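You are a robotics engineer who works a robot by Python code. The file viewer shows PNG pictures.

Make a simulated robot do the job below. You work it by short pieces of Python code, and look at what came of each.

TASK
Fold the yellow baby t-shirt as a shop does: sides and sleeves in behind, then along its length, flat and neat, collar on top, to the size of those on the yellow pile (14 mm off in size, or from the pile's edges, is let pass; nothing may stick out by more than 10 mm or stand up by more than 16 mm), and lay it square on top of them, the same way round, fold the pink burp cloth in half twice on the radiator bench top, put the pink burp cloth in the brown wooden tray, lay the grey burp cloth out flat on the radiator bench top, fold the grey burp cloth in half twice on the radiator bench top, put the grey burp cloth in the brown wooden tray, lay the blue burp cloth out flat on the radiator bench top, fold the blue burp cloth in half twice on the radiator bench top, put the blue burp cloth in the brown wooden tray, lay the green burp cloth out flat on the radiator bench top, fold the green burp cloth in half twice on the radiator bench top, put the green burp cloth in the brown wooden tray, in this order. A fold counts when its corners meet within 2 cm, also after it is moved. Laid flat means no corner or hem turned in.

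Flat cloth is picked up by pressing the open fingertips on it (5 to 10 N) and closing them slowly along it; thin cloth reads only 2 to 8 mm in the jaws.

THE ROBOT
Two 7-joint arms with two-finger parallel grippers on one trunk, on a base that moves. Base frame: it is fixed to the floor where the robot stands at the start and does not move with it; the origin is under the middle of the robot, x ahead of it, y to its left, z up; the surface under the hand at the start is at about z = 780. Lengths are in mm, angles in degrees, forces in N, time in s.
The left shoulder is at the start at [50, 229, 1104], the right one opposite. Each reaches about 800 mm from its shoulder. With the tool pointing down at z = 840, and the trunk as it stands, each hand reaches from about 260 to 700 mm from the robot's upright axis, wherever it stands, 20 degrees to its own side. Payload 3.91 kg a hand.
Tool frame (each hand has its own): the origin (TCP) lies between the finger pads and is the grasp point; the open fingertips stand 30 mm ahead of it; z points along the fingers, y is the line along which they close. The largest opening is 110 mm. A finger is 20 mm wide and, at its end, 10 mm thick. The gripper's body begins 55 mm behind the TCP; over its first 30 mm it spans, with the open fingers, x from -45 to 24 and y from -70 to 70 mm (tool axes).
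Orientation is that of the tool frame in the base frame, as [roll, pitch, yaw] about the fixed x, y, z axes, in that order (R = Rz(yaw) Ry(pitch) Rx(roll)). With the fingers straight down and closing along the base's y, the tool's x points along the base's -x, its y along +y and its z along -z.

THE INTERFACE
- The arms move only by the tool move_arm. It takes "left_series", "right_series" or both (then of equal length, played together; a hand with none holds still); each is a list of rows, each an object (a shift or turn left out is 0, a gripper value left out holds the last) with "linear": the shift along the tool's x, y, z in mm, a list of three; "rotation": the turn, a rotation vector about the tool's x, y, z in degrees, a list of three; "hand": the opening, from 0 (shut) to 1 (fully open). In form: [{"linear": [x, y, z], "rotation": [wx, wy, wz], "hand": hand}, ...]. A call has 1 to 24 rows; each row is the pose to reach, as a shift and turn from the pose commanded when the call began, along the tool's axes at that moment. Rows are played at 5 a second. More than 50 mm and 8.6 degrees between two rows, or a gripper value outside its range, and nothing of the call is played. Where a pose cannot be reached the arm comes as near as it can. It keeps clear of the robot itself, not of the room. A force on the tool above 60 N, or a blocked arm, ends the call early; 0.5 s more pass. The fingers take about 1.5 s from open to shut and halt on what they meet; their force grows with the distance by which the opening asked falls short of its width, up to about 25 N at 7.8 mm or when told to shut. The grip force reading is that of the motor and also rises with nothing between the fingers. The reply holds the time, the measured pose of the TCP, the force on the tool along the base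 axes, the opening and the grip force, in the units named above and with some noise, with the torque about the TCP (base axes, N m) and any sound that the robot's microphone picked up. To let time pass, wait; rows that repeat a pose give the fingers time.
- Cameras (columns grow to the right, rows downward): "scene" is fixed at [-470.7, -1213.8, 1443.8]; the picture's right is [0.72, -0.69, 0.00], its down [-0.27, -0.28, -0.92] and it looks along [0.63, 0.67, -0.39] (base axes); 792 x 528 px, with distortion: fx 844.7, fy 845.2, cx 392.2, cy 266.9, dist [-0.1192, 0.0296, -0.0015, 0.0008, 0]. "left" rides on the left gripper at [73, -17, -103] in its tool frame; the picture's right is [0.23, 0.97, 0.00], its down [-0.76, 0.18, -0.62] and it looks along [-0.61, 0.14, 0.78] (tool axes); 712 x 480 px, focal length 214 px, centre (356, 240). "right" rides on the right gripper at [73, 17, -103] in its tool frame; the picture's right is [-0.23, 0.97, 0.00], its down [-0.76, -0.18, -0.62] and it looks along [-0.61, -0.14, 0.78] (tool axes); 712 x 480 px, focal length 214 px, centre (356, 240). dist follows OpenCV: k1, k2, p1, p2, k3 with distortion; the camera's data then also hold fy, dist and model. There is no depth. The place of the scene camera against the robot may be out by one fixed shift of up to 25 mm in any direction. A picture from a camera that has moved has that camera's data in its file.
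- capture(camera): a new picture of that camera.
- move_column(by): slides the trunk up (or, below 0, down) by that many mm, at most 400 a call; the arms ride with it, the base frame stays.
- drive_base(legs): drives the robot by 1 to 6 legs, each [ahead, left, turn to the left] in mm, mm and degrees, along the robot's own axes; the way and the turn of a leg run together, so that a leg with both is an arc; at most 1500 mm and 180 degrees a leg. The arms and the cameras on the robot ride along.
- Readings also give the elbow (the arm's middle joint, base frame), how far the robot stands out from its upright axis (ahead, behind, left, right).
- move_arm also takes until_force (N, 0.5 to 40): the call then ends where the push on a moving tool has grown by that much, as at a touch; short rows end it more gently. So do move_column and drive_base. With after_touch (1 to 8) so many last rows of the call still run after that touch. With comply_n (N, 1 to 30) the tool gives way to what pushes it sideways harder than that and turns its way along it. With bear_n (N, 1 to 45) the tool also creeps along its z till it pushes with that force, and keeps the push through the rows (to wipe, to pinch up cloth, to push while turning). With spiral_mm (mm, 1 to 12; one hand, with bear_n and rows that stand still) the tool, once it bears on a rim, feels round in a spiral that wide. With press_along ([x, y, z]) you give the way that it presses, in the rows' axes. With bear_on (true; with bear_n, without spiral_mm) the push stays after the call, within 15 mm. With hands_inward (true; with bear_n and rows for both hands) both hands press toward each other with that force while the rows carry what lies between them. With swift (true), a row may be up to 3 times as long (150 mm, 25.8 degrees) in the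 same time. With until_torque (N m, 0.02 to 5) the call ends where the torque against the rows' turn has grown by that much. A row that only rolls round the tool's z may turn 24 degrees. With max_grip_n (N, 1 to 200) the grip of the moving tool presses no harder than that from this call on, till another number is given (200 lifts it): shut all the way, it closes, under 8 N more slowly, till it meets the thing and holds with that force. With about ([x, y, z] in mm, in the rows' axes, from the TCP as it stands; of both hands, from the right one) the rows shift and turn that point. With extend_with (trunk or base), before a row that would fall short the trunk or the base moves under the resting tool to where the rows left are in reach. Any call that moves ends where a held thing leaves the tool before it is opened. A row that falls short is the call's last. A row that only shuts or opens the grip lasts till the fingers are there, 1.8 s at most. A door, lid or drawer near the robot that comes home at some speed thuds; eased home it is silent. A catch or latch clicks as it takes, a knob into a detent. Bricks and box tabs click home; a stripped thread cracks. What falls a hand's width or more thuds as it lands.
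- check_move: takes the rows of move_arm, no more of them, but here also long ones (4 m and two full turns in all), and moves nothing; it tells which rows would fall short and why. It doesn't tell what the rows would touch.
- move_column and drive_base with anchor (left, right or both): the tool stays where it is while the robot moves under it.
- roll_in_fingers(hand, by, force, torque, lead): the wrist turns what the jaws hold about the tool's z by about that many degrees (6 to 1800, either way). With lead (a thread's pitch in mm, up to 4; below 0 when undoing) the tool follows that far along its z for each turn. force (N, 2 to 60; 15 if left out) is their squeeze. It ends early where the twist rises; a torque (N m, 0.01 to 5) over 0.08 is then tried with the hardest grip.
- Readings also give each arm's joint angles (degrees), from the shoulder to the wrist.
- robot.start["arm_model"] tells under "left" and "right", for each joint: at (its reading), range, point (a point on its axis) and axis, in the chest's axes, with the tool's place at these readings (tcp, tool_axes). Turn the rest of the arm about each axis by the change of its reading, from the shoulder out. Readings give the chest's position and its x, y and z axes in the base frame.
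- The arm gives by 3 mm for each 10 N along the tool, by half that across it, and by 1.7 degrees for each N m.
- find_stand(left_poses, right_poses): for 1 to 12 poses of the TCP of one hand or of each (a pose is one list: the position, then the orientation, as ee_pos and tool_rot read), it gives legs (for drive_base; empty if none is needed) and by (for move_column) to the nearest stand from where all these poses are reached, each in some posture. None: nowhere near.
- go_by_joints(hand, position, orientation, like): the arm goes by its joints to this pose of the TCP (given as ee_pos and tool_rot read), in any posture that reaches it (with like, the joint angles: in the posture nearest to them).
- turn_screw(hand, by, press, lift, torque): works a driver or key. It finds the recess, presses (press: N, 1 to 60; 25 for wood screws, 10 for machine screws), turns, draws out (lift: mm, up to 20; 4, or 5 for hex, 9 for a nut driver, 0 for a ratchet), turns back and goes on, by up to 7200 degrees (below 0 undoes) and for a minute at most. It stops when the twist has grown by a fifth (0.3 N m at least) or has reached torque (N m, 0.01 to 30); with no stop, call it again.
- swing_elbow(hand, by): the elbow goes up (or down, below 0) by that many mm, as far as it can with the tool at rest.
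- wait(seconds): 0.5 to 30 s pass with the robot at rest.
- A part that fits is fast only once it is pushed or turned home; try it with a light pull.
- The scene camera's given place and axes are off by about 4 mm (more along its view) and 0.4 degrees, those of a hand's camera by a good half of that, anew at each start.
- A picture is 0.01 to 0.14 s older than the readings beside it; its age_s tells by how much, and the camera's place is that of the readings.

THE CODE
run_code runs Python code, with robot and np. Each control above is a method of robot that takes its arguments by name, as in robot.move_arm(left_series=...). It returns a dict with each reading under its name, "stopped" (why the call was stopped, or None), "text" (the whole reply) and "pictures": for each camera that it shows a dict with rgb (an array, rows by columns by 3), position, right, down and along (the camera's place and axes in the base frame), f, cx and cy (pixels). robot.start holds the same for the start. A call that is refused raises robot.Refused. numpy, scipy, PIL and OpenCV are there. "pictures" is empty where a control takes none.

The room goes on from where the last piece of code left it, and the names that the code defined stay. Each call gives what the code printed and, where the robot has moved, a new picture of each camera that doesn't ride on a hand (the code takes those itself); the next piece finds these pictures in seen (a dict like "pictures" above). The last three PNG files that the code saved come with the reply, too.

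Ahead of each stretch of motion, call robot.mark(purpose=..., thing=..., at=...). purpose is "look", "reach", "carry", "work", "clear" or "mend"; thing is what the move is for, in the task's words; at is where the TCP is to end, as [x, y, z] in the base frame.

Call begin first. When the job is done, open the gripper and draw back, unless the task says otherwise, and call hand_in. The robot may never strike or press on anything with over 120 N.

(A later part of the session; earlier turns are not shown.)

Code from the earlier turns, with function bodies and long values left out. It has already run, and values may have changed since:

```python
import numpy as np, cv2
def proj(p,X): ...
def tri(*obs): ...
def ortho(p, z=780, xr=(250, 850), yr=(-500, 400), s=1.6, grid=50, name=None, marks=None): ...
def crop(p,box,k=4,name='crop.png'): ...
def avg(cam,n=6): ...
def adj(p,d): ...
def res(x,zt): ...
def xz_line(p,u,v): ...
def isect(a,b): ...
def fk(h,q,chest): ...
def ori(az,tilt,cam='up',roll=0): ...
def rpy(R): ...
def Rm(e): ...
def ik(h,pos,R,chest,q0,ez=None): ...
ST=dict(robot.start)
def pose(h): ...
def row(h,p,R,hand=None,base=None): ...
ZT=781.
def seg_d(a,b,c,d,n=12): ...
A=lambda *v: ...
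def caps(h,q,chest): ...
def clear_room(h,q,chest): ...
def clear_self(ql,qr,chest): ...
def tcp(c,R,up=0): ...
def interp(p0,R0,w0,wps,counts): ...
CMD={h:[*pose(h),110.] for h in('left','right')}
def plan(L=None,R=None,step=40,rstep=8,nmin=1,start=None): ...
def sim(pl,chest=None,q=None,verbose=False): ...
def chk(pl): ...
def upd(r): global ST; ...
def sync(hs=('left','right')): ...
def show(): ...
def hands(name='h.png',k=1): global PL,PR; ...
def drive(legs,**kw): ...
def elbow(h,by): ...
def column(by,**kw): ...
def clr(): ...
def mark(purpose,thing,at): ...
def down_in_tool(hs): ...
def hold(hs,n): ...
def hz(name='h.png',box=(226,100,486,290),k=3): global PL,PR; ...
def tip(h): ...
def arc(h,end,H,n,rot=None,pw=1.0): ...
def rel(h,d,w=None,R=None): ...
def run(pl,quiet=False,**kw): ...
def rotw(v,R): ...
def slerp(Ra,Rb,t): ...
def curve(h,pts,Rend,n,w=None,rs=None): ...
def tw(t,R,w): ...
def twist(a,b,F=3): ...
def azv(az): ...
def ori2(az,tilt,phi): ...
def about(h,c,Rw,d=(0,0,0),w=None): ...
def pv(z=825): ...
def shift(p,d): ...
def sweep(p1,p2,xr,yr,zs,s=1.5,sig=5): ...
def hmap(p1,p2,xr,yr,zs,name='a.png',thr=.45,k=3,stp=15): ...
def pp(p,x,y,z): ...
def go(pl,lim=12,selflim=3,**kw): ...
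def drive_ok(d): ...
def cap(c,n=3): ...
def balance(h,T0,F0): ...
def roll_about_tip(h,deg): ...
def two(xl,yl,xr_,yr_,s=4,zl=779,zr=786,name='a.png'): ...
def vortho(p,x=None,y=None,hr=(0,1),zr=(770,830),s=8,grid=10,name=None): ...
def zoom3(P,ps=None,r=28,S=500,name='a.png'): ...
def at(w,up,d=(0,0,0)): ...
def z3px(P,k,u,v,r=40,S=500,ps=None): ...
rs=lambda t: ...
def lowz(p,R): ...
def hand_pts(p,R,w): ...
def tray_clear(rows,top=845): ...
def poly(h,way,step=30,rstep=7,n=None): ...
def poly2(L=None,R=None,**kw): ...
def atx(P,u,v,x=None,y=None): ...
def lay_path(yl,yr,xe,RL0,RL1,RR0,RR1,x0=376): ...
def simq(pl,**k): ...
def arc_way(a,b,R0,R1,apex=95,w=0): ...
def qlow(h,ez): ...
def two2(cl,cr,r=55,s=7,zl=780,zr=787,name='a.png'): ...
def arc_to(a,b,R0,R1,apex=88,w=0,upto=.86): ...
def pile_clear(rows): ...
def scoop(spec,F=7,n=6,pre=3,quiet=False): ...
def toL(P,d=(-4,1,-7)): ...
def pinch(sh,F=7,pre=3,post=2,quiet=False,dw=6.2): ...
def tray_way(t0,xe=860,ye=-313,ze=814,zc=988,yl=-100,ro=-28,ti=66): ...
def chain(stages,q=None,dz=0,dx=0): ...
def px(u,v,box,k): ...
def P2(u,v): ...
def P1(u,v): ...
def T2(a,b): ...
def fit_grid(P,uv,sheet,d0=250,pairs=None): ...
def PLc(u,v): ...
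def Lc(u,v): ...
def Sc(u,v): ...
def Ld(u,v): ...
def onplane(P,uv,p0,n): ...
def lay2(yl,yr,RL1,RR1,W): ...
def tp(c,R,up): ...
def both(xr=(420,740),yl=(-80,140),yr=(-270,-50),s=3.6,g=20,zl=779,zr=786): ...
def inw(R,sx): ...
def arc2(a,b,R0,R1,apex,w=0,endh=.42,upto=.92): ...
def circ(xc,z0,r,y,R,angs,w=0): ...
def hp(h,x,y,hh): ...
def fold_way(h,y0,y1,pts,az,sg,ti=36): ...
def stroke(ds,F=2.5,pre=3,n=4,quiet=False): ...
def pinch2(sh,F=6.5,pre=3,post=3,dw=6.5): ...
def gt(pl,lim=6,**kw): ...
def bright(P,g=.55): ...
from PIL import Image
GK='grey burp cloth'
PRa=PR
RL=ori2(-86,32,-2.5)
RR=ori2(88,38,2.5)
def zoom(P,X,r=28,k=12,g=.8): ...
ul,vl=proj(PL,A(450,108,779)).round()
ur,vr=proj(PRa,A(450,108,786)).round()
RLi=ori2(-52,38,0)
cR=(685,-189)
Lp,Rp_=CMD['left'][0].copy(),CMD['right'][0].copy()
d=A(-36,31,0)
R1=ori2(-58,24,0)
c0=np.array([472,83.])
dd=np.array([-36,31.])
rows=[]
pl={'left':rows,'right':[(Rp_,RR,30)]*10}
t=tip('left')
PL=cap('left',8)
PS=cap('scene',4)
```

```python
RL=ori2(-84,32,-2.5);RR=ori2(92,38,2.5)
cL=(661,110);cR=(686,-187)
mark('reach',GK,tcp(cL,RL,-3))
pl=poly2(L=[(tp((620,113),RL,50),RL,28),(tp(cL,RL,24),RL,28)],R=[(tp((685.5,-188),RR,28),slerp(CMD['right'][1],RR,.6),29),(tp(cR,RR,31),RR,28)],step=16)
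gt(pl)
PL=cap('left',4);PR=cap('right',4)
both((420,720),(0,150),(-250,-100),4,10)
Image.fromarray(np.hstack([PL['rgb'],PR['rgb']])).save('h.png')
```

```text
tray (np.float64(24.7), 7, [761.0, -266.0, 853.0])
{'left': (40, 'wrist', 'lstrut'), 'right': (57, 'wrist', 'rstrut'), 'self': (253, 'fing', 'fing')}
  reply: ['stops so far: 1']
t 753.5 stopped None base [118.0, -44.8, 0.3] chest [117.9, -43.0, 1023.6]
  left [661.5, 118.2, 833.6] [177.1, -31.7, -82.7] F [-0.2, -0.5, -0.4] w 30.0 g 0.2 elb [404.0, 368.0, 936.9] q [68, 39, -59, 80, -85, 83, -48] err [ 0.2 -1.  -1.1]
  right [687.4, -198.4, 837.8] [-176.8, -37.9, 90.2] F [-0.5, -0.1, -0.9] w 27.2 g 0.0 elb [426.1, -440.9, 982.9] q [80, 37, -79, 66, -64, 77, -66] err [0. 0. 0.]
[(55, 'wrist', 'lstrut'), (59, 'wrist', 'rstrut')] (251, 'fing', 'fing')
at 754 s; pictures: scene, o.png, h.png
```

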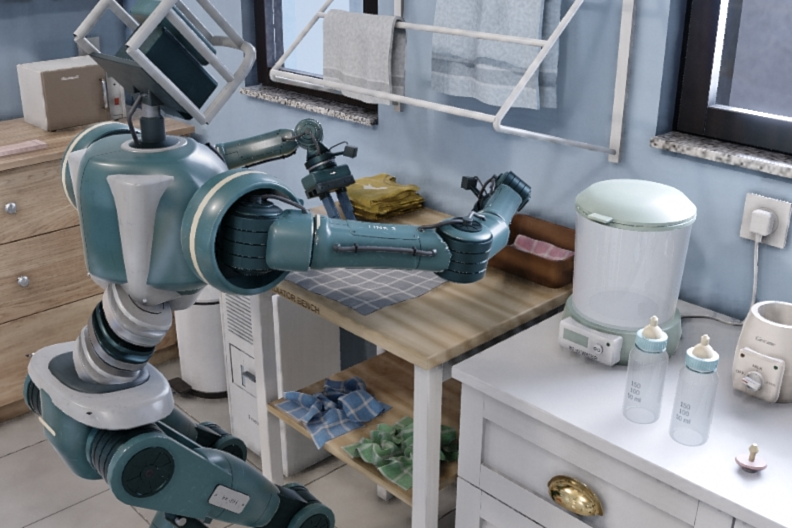

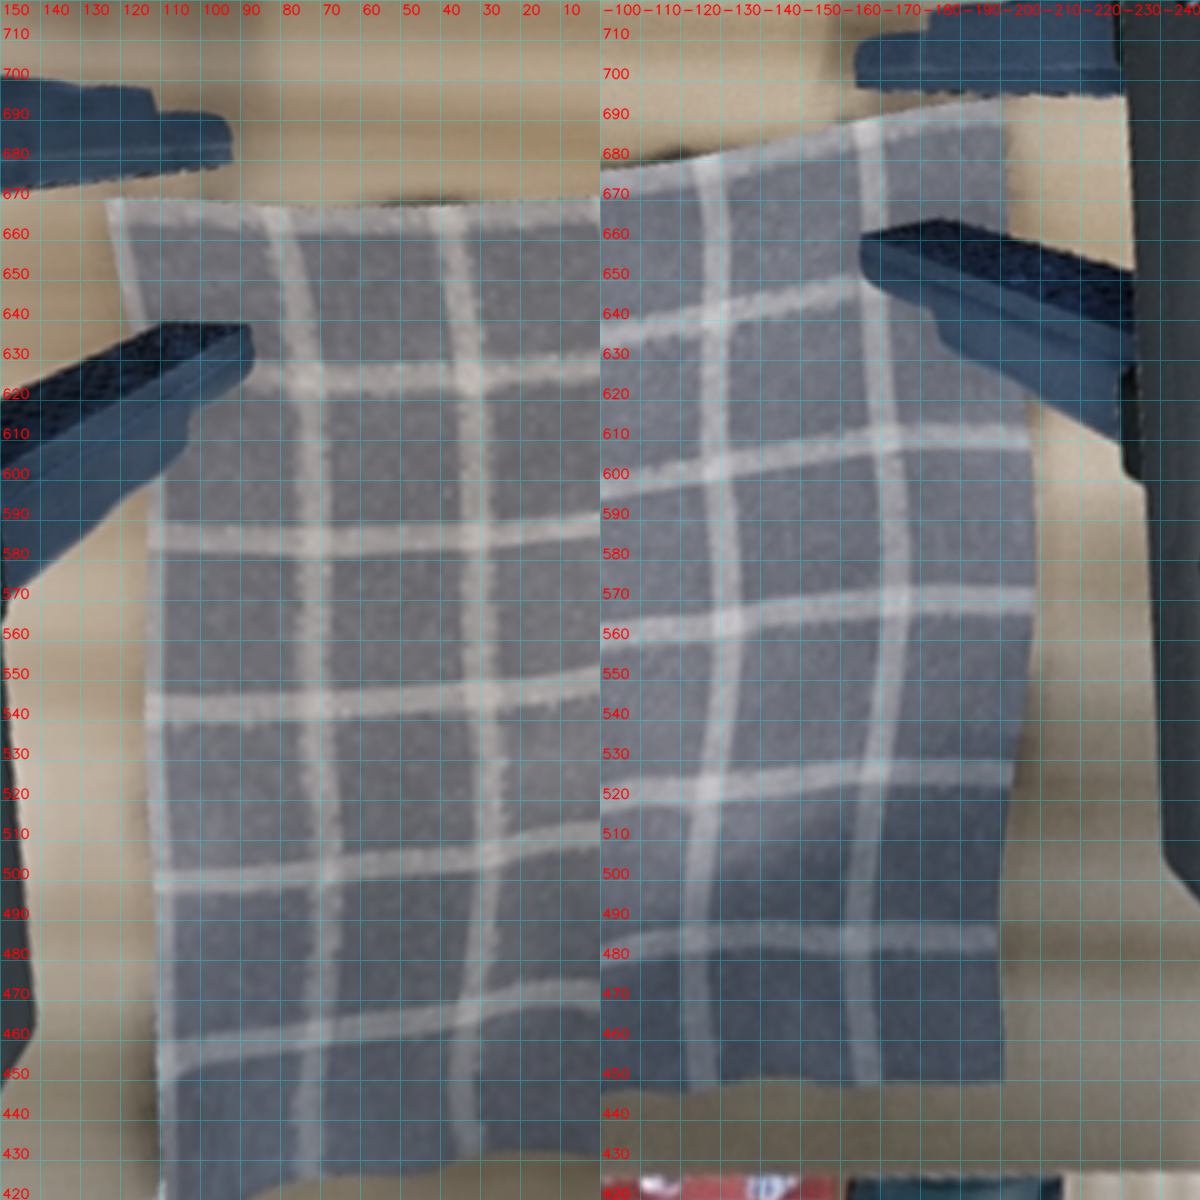

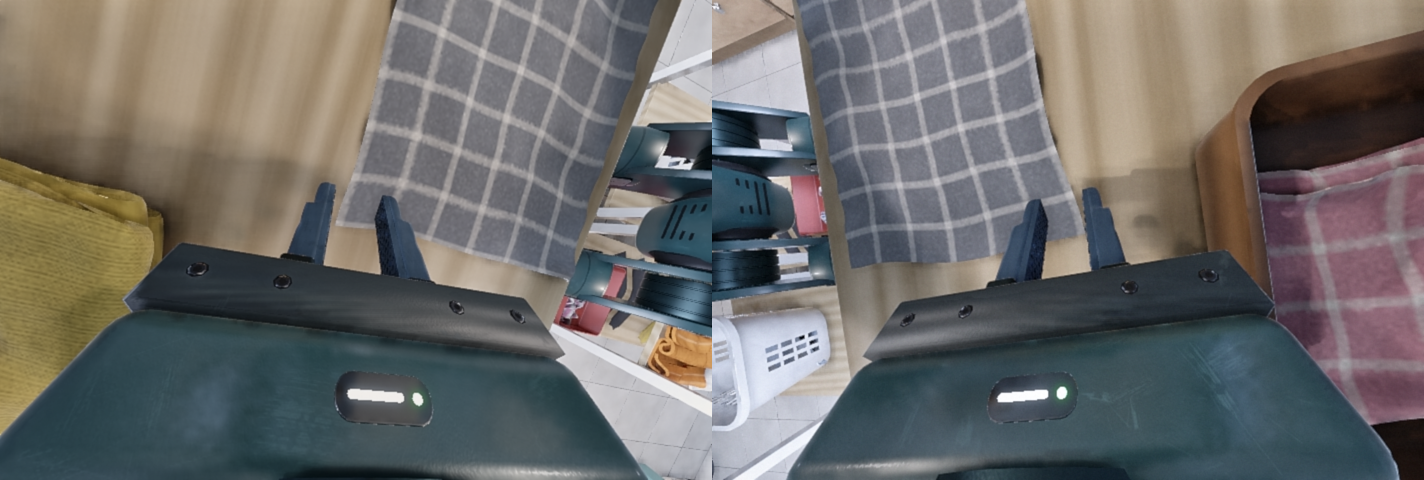

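```python
cL=(660.5,110);cR=(684,-187)
mark('reach',GK,tcp(cL,RL,-3))
pl=poly2(L=[(tp(cL,RL,8),RL,28),(tp(cL,RL,-1),RL,28)],R=[(tp(cR,RR,16),RR,28),(tp(cR,RR,7),RR,28)],step=14)
gt(pl,quiet=True)
pinch2({'left':A(-10,0,0),'right':A(-10,0,0)},F=5.5)
tl,tr=tip('left'),tip('right');print(tl,tr)
RLf=ori2(-84,32,4);RRf=ori2(90,38,-4)
mark('work',GK,tl+A(-24,0,56)-30*RLf[:,2])
pl=poly2(L=[(tl+A(-4,0,22),RL,0),(tl+A(-26,-1,58),RLf,0)],R=[(tr+A(-4,0,22),RR,0),(tr+A(-26,0,58),RRf,0)],step=20)
gt(pl)
PL=cap('left',4);PR=cap('right',4)
Image.fromarray(np.hstack([PL['rgb'],PR['rgb']])).save('h.png')
Image.fromarray(np.hstack([zoom(PL,tip('left'),56,6),zoom(PR,tip('right'),56,6)])).save('o.png')
```

```text
tray (np.float64(24.5), 1, [759.0, -275.0, 841.0])
{'left': (66, 'wrist', 'lstrut'), 'right': (64, 'fore', 'steril'), 'self': (252, 'fing', 'fing')}
  reply: ['stops so far: 1']
  reply: ['stops so far: 1']
left contact z 776.4 w 
right contact z 785.6 w 
t 756.5 stopped None base [118.0, -44.8, 0.3] chest [117.2, -43.0, 1023.5]
  left [651.0, 118.6, 806.1] [177.3, -32.0, -82.8] F [1.4, -1.0, 5.2] w 0.0 g 17.9 elb [393.9, 374.0, 924.0] q [64, 40, -60, 82, -86, 80, -49] err [0. 0. 0.]
  right [676.2, -198.5, 814.2] [-177.3, -37.8, 90.0] F [0.8, 0.4, 5.6] w 2.0 g 25.2 elb [417.0, -450.1, 971.9] q [77, 39, -79, 70, -65, 74, -66] err [0. 0. 0.]
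[651.58823286 102.66816825 780.6868003 ] [ 674.78680648 -180.13320049  790.52166475]
tray (np.float64(37.2), 0, [747.0, -265.0, 843.0])
{'left': (44, 'wrist', 'lstrut'), 'right': (45, 'wrist', 'rstrut'), 'self': (250, 'fing', 'fing')}
  reply: ['stops so far: 1']
t 757.8 stopped None base [118.0, -44.8, 0.3] chest [118.2, -42.9, 1023.4]
  left [622.0, 116.7, 861.2] [-175.8, -31.5, -86.2] F [0.0, -0.1, -0.3] w 0.0 g 17.3 elb [377.9, 400.1, 943.1] q [66, 46, -57, 97, -87, 80, -40] err [0. 0. 0.]
  right [647.1, -199.0, 868.4] [175.7, -37.8, 92.6] F [-0.3, -0.4, -1.1] w 2.0 g 25.6 elb [390.8, -485.8, 992.1] q [81, 47, -78, 87, -68, 70, -56] err [0. 0. 0.]
[(46, 'wrist', 'lstrut'), (47, 'wrist', 'rstrut')] (250, 'fing', 'fing')
at 758 s; pictures: scene, h.png, o.png
```

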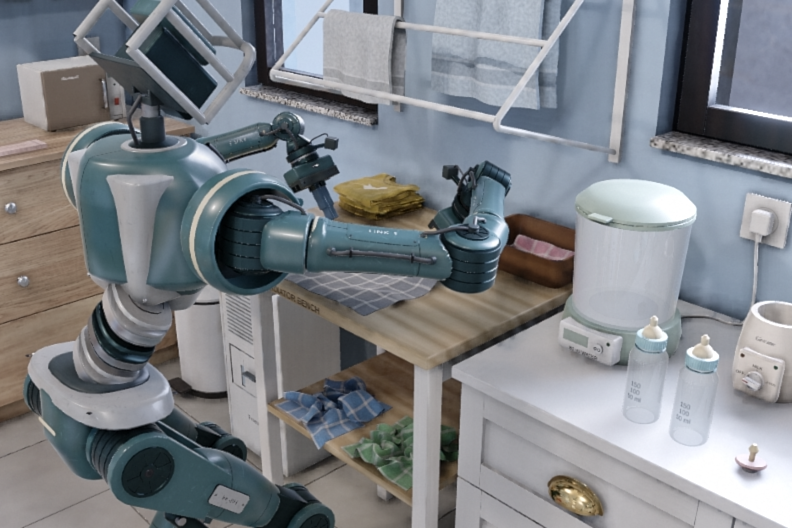

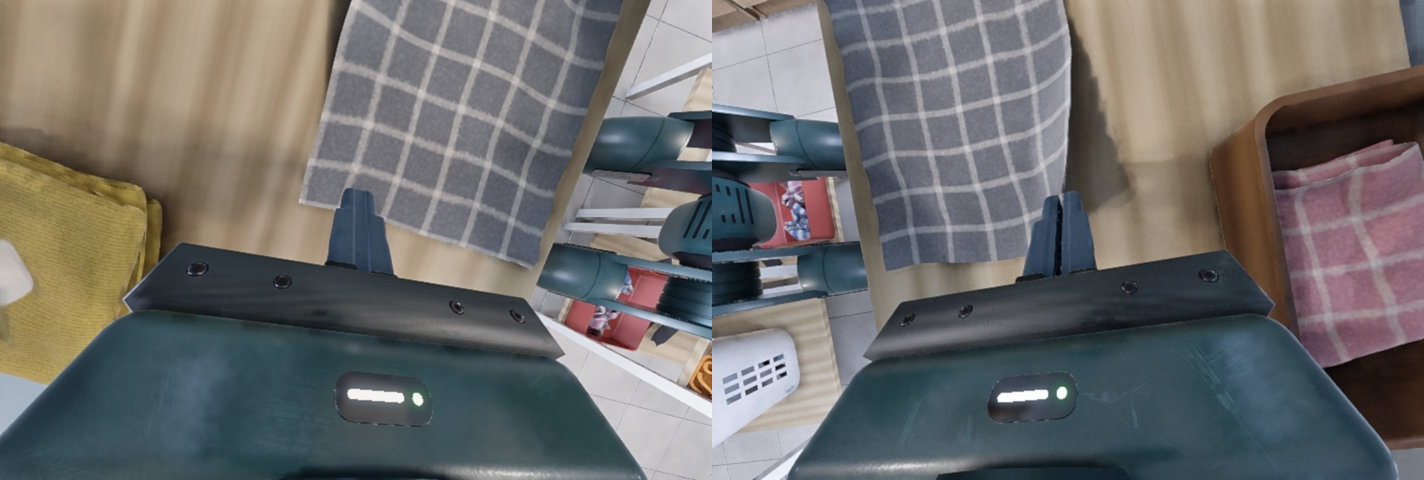

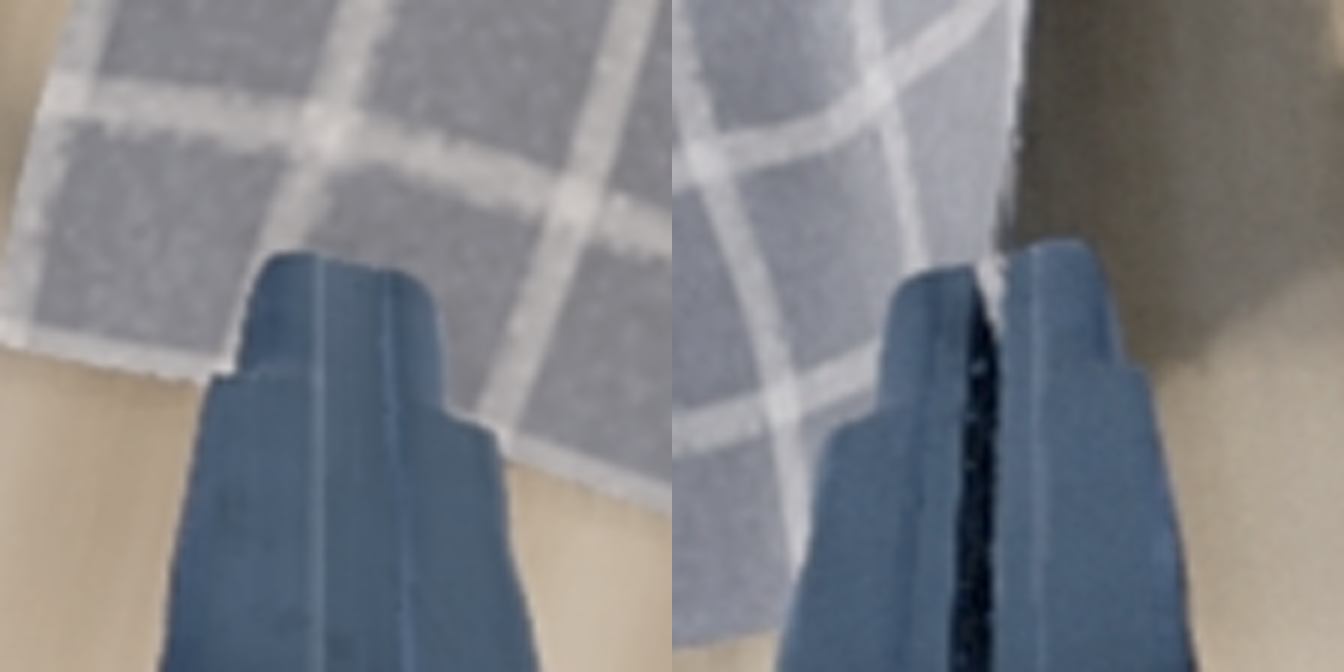

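```python
both((420,720),(0,150),(-250,-100),4,10)
```

```text
at 758 s; pictures: o.png
```

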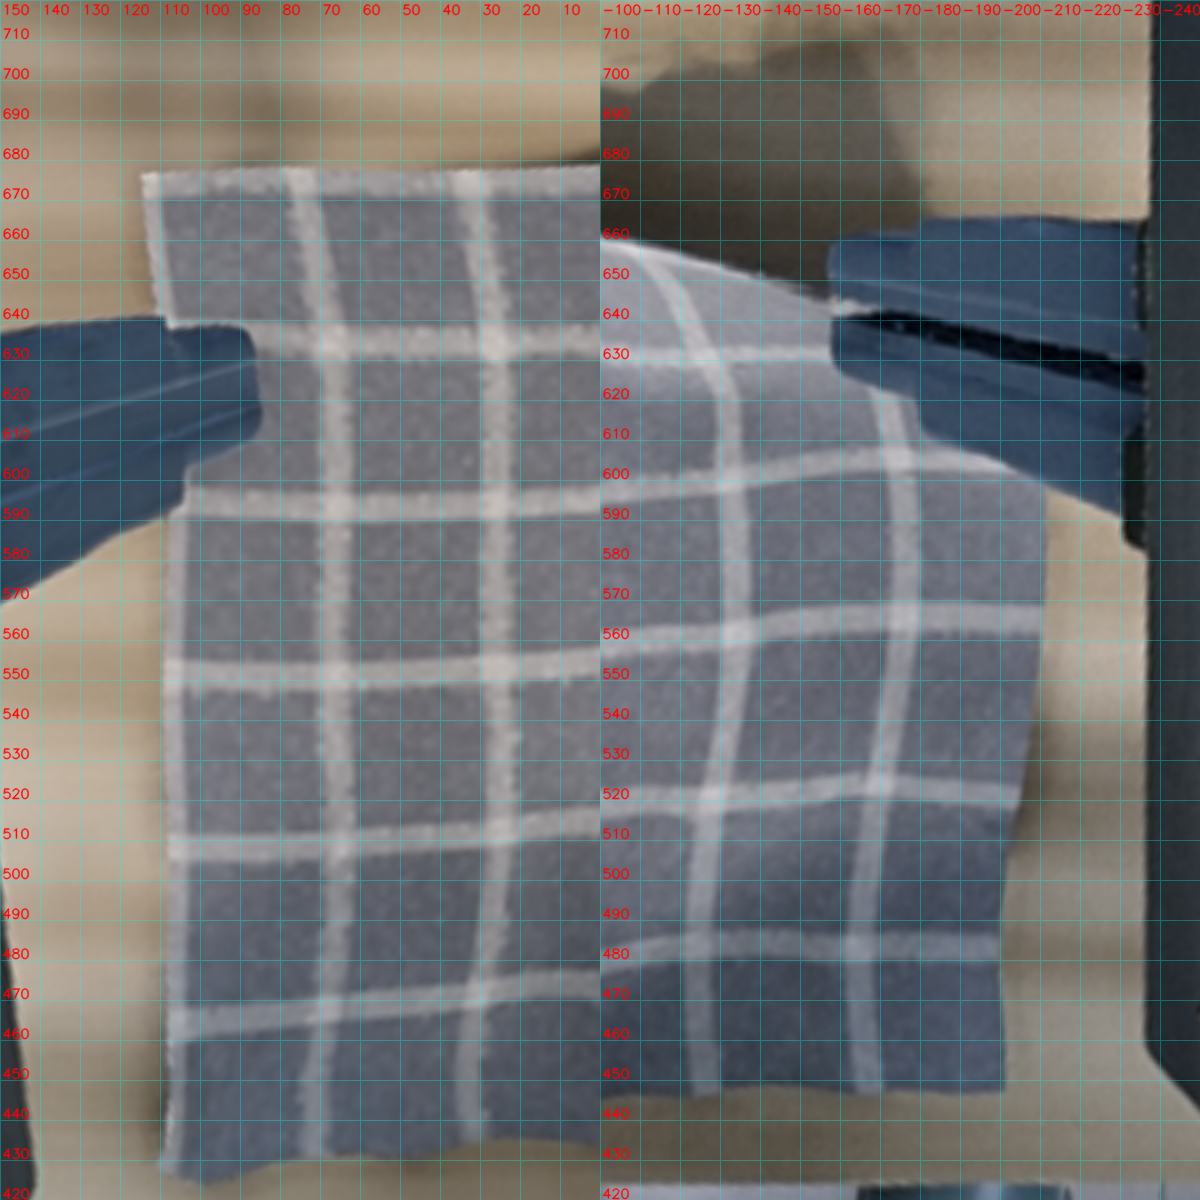

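```python
RL=ori2(-84,32,-4.2);cL=(666.5,101.5)
mark('mend',GK,tcp(cL,RL,-3))
go({'left':poly('left',[(tp((660,102),RL,22),RL,28),(tp(cL,RL,8),RL,28),(tp(cL,RL,-1),RL,28)],step=16)},quiet=True)
pinch2({'left':A(-11,0,0)},F=7)
PL=cap('left',3)
Image.fromarray(zoom(PL,tip('left'),56,8)).save('o.png')
```

```text
{'left': (47, 'wrist', 'lstrut'), 'self': (247, 'fing', 'fing')}
  reply: ['stops so far: 1']
  reply: ['stops so far: 1']
left contact z 775.9 w 
t 761.5 stopped None base [118.0, -44.8, 0.3] chest [117.7, -43.1, 1023.6]
  left [658.5, 110.3, 805.5] [175.9, -32.3, -81.5] F [2.1, 0.1, 7.4] w 4.5 g 4.4 elb [401.1, 364.9, 924.1] q [65, 38, -60, 80, -86, 80, -48] err [0. 0. 0.]
  right [646.2, -199.1, 868.4] [175.3, -38.1, 93.0] F [-0.3, -0.1, -0.8] w 2.0 g 25.0 elb [391.1, -487.1, 991.9] q [81, 48, -77, 87, -68, 70, -57] err [-0.9 -0.1  0. ]
at 762 s; pictures: scene, o.png
```

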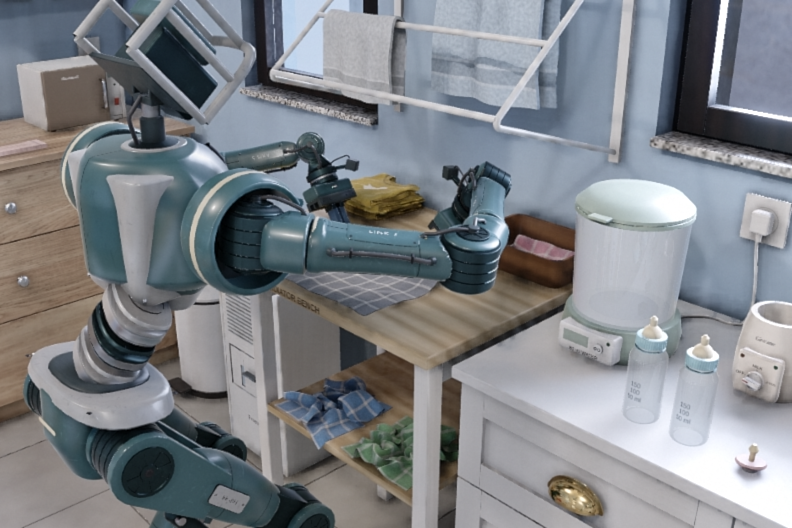

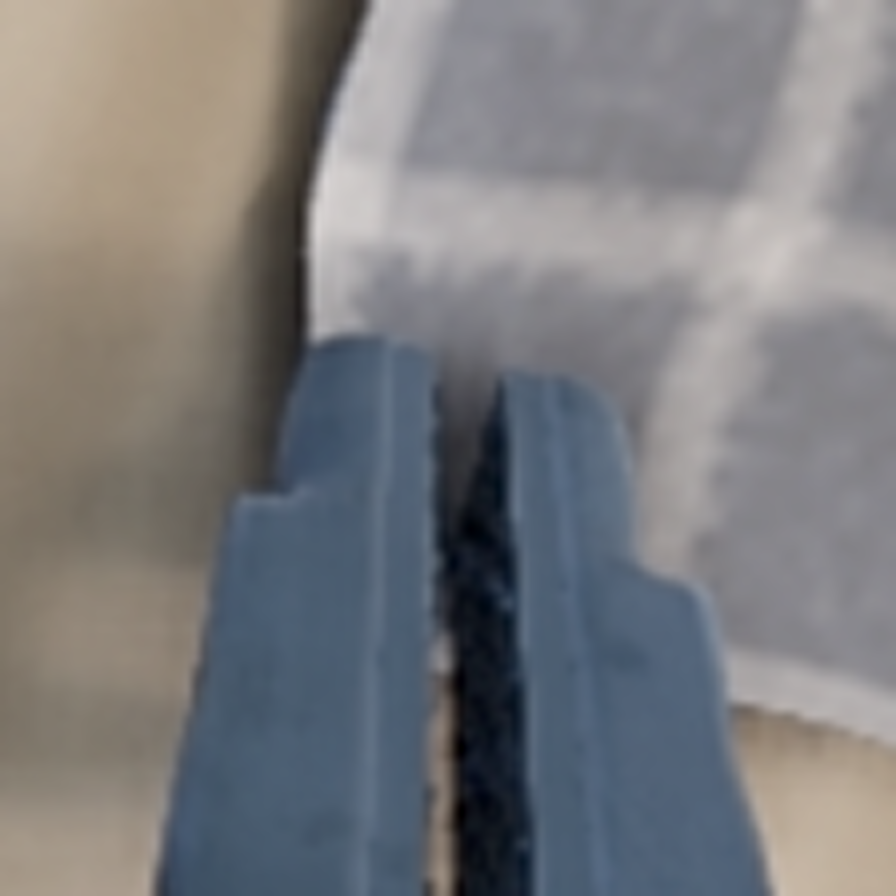

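```python
tl=tip('left')
mark('work',GK,tl+A(-4,0,20)-30*RL[:,2])
go({'left':poly('left',[(tl+A(-1,0,8),RL,0),(tl+A(-4,0,22),RL,0)],step=10)})
PL=cap('left',3);PR=cap('right',3)
Image.fromarray(np.hstack([zoom(PL,tip('left'),70,5),zoom(PR,tip('left')+A(0,0,7),35,10)])).save('o.png')
```

```text
{'left': (64, 'wrist', 'lstrut'), 'self': (247, 'fing', 'fing')}
  reply: ['stops so far: 1', 'stopped in row 3 (left hand): the held thing left the tool; the commanded pose is now the measured one']
t 762.7 stopped stopped in row 3 (left hand): the held thing left the tool; the commanded pose is now the measured one base [118.0, -44.8, 0.3] chest [118.1, -42.9, 1023.6]
  left [653.7, 110.6, 823.5] [174.3, -31.7, -81.4] F [0.4, -0.2, -0.3] w 0.0 g 19.8 elb [404.0, 364.9, 931.9] q [66, 38, -59, 80, -84, 83, -47] err [0. 0. 0.]
  right [646.5, -199.0, 868.3] [175.3, -38.1, 92.9] F [-0.5, -0.3, -0.9] w 2.0 g 24.6 elb [391.1, -487.1, 991.9] q [81, 48, -77, 87, -68, 70, -57] err [-0.6  0.  -0.1]
[(68, 'wrist', 'lstrut'), (48, 'wrist', 'rstrut')] (247, 'fing', 'fing')
at 763 s; pictures: scene, o.png
```

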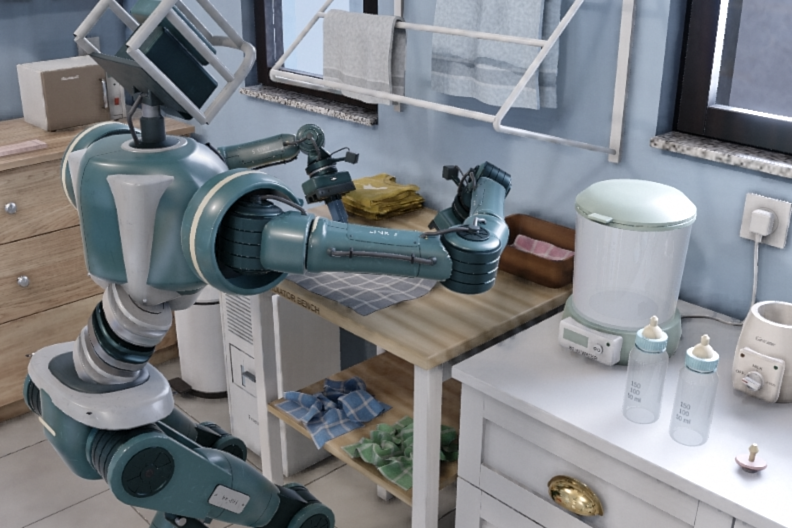

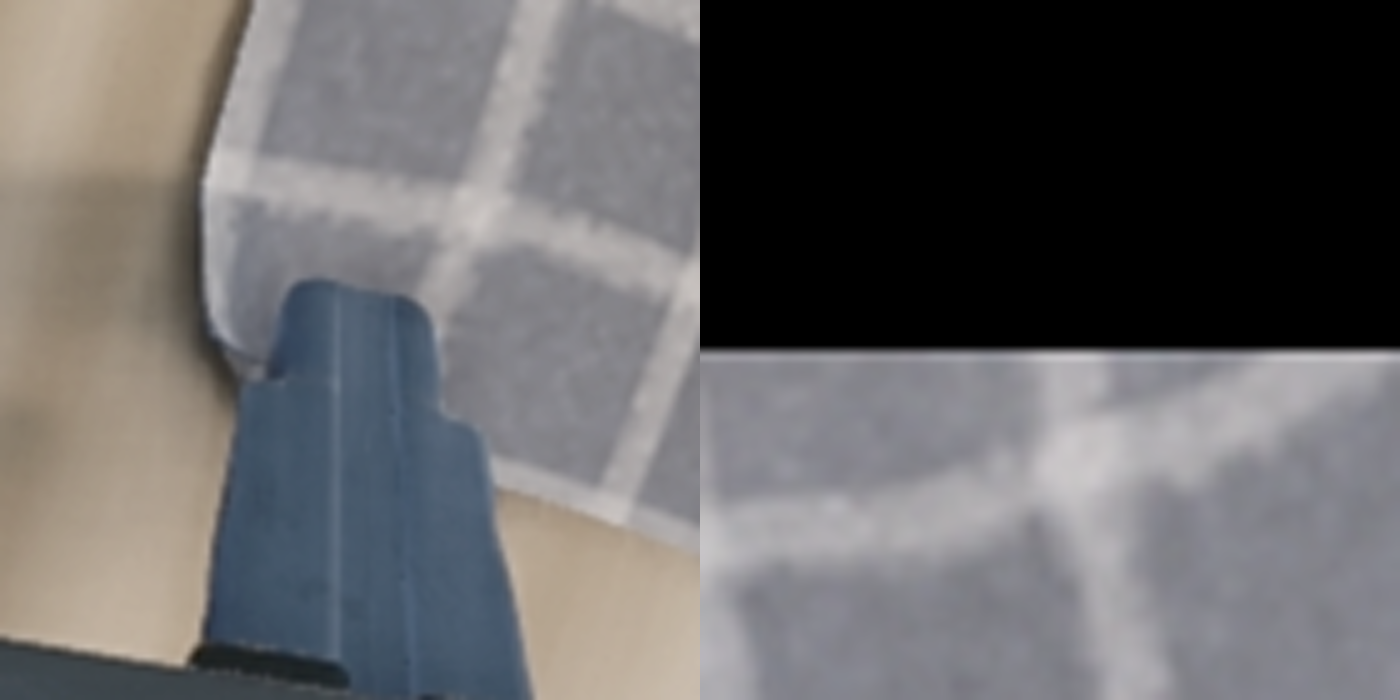

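```python
RL=ori2(-82,32,-3)
mark('mend',GK,tcp((664,100),RL,22))
go({'left':poly('left',[(tp((664,100),RL,22),RL,40)],step=16)})
PL1=PL;PL=cap('left',6)
a=ortho(bright(PL,.8),779,(620,700),(50,135),8,10)
Image.fromarray(np.hstack([zoom(PL,A(665,100,780),40,8),a])).save('o.png');print(PL['position'])
```

```text
{'left': (59, 'wrist', 'lstrut'), 'self': (246, 'fing', 'fing')}
  reply: ['stops so far: 1']
t 763.7 stopped None base [118.0, -44.8, 0.3] chest [118.2, -43.0, 1023.6]
  left [664.4, 109.1, 832.4] [176.1, -31.9, -79.9] F [-0.1, -0.4, -0.2] w 40.0 g 0.0 elb [406.9, 363.0, 935.1] q [68, 38, -59, 80, -86, 82, -45] err [ 0.1 -0.1 -0.2]
  right [646.5, -199.0, 868.2] [175.3, -38.1, 92.9] F [-0.4, -0.4, -0.9] w 2.0 g 25.6 elb [391.1, -487.1, 991.9] q [81, 48, -77, 87, -68, 70, -57] err [-0.6  0.  -0.2]
[(59, 'wrist', 'lstrut'), (47, 'wrist', 'rstrut')] (245, 'fing', 'fing')
[689.037  107.856  957.5425]
at 764 s; pictures: scene, o.png
```

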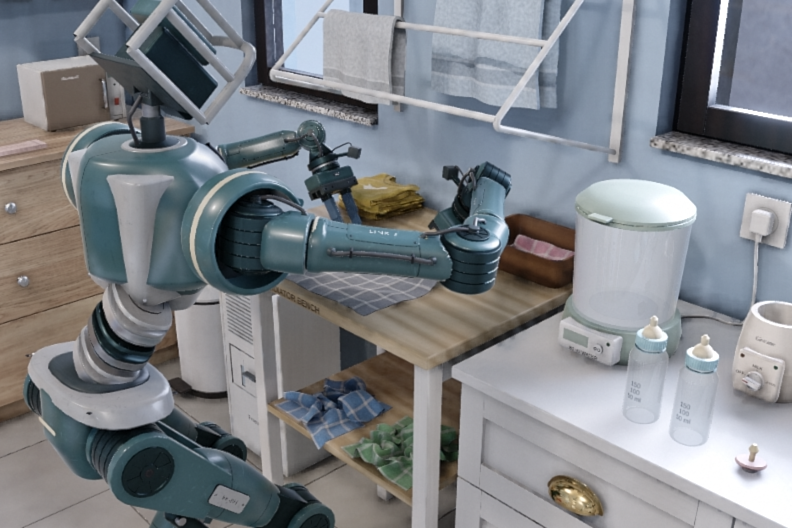

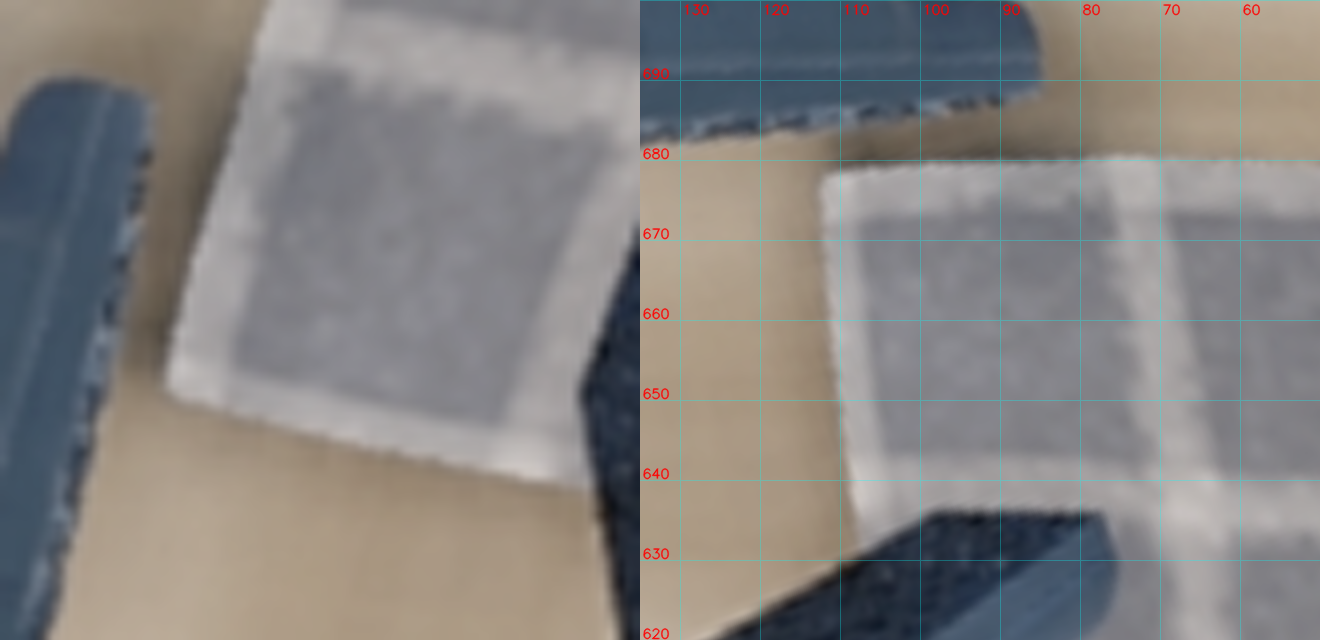

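```python
RL=ori2(-80,32,-3);cL=(667.5,98)
mark('mend',GK,tcp(cL,RL,-3))
go({'left':poly('left',[(tp(cL,RL,8),RL,38),(tp(cL,RL,-1),RL,38)],step=14)},quiet=True)
pinch2({'left':A(-15,-2,0)},F=6.5,post=4)
PL=cap('left',3)
Image.fromarray(zoom(PL,tip('left'),56,8)).save('o.png')
```

```text
{'left': (70, 'wrist', 'lstrut'), 'self': (246, 'fing', 'fing')}
  reply: ['stops so far: 1']
  reply: ['stops so far: 1']
left contact z 776.3 w 
t 767.2 stopped None base [118.0, -44.8, 0.3] chest [117.8, -43.0, 1023.6]
  left [653.0, 105.1, 805.9] [176.7, -32.3, -78.2] F [1.8, -0.4, 6.5] w 3.8 g 5.0 elb [395.0, 371.0, 922.1] q [64, 40, -60, 84, -88, 78, -42] err [0. 0. 0.]
  right [646.3, -199.1, 868.4] [175.3, -38.1, 93.0] F [-0.5, -0.3, -0.8] w 2.0 g 25.0 elb [391.1, -487.1, 991.9] q [81, 48, -77, 87, -68, 70, -57] err [-0.8 -0.1  0. ]
at 767 s; pictures: scene, o.png
```

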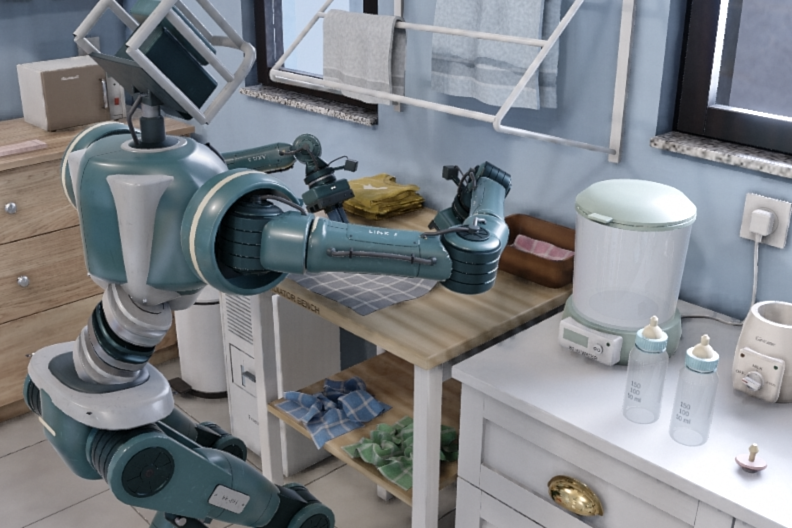

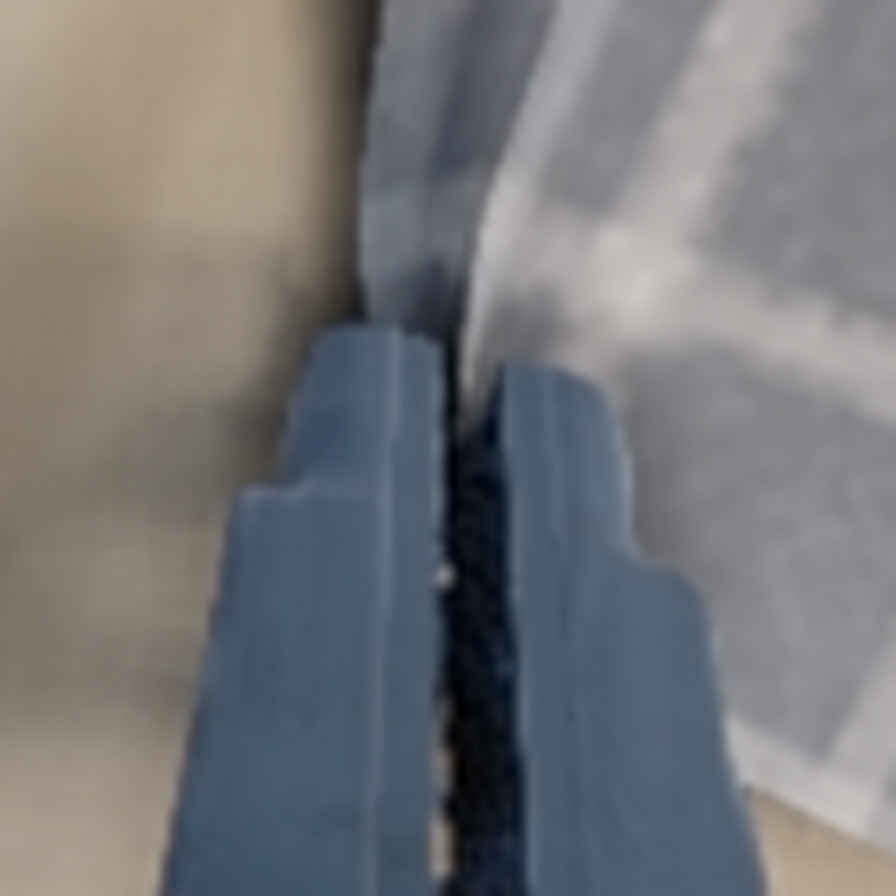

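```python
tl=tip('left')
mark('work',GK,tl+A(-4,0,20)-30*RL[:,2])
go({'left':poly('left',[(tl+A(0,0,3),RL,0),(tl+A(0,0,8),RL,0),(tl+A(-3,0,24),RL,0)],step=7)})
PL=cap('left',3);PS=cap('scene',3)
Image.fromarray(np.hstack([zoom(PL,tip('left'),70,5),zoom(PS,tip('left')+A(0,0,2),35,10)])).save('o.png')
```

```text
{'left': (67, 'wrist', 'lstrut'), 'self': (241, 'fing', 'fing')}
  reply: ['stops so far: 1']
t 768.5 stopped None base [118.0, -44.8, 0.3] chest [118.1, -42.9, 1023.6]
  left [648.9, 105.1, 825.4] [176.3, -31.7, -78.0] F [-0.2, -0.5, -0.1] w 3.0 g 4.1 elb [396.8, 373.0, 930.0] q [66, 40, -59, 86, -87, 80, -40] err [0. 0. 0.]
  right [646.6, -199.0, 868.3] [175.3, -38.1, 92.9] F [-0.4, -0.3, -0.9] w 2.0 g 25.1 elb [391.1, -487.1, 991.9] q [81, 48, -77, 87, -68, 70, -57] err [-0.5  0.  -0.1]
[(71, 'wrist', 'lstrut'), (48, 'wrist', 'rstrut')] (241, 'fing', 'fing')
at 768 s; pictures: scene, o.png
```

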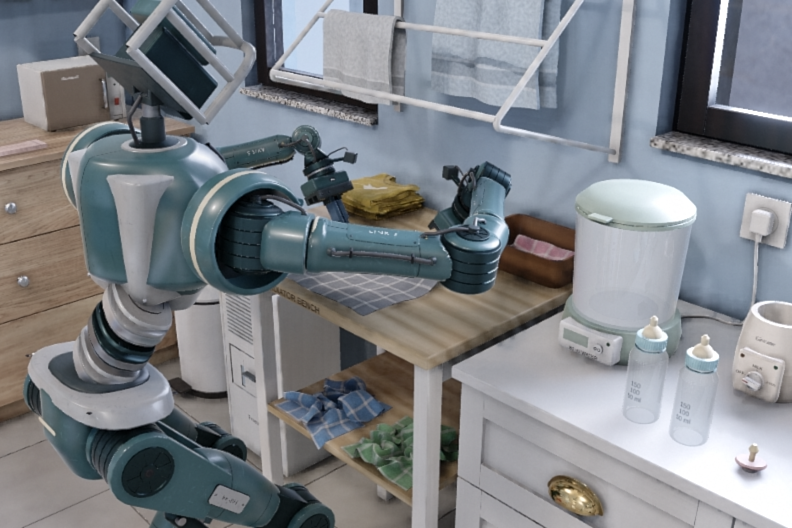

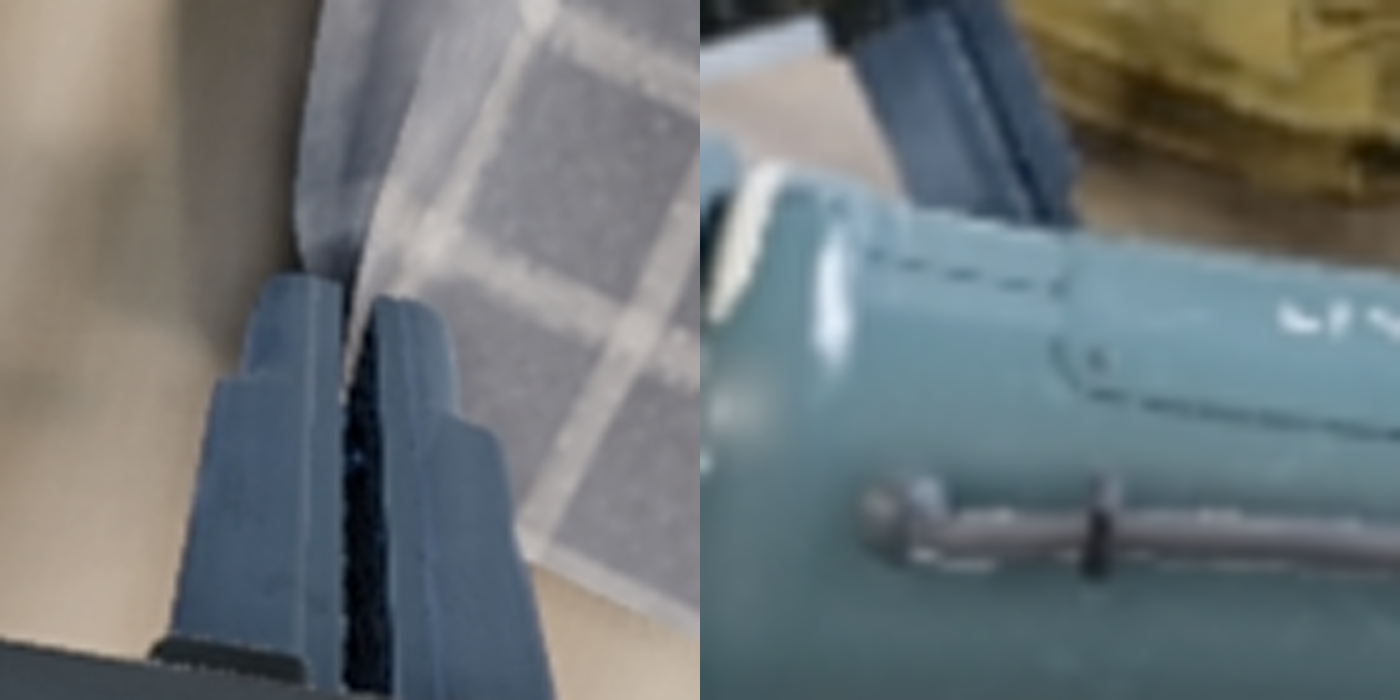

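```python
tl=tip('left');tr=tip('right')
RLf=ori2(-82,32,8);RRf=ori2(90,38,-8)
mark('work',GK,A(553,88,840)-30*RLf[:,2])
pl=poly2(L=[(A(628,88,840),RLf,0)],R=[(A(640,-180,848),RRf,0)],step=14)
gt(pl,max_grip_n=200)
if not ST['stopped'] and ST['left_width']>1:
    drive([[-72,0,0]])
PL=cap('left',3);PR=cap('right',3)
Image.fromarray(np.hstack([PL['rgb'],PR['rgb']])).save('h.png')
both((400,660),(0,150),(-250,-100),4,10);print(tip('left'),tip('right'))
```

```text
tray (np.float64(84.3), 0, [713.0, -268.0, 890.0])
{'left': (54, 'wrist', 'lstrut'), 'right': (48, 'wrist', 'rstrut'), 'self': (236, 'fing', 'fing')}
  reply: ['stops so far: 1']
t 769.8 stopped None base [118.0, -44.8, 0.3] chest [118.2, -42.9, 1023.6]
  left [622.9, 103.7, 865.3] [-170.8, -31.5, -86.7] F [0.0, -0.4, -0.3] w 3.0 g 4.3 elb [377.9, 400.0, 942.0] q [66, 46, -58, 101, -92, 76, -36] err [0.6 0.4 0.1]
  right [636.5, -198.9, 871.2] [169.4, -38.0, 96.8] F [-0.4, -0.4, -0.8] w 2.0 g 24.9 elb [377.9, -499.0, 991.0] q [80, 51, -77, 93, -70, 65, -56] err [-0.2 -0.4 -0.2]
[(54, 'wrist', 'lstrut'), (52, 'wrist', 'rstrut')] (236, 'fing', 'fing')
t 771.2 stopped None base [47.1, -41.9, 0.4] chest [47.6, -43.2, 1023.3]
  left [552.2, 103.5, 865.1] [-170.7, -31.6, -86.8] F [0.0, -0.1, 0.0] w 3.0 g 3.8 elb [306.9, 399.9, 942.1] q [66, 46, -58, 101, -92, 76, -36] err [0. 0. 0.]
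  right [566.3, -198.4, 871.2] [169.5, -38.0, 96.8] F [-0.5, -0.5, -0.8] w 2.0 g 25.2 elb [307.9, -499.1, 991.0] q [80, 51, -77, 93, -70, 65, -56] err [0. 0. 0.]
[557.90651175  88.28186281 839.88405219] [ 569.57832477 -179.71986306  847.95553678]
at 771 s; pictures: scene, h.png, o.png
```

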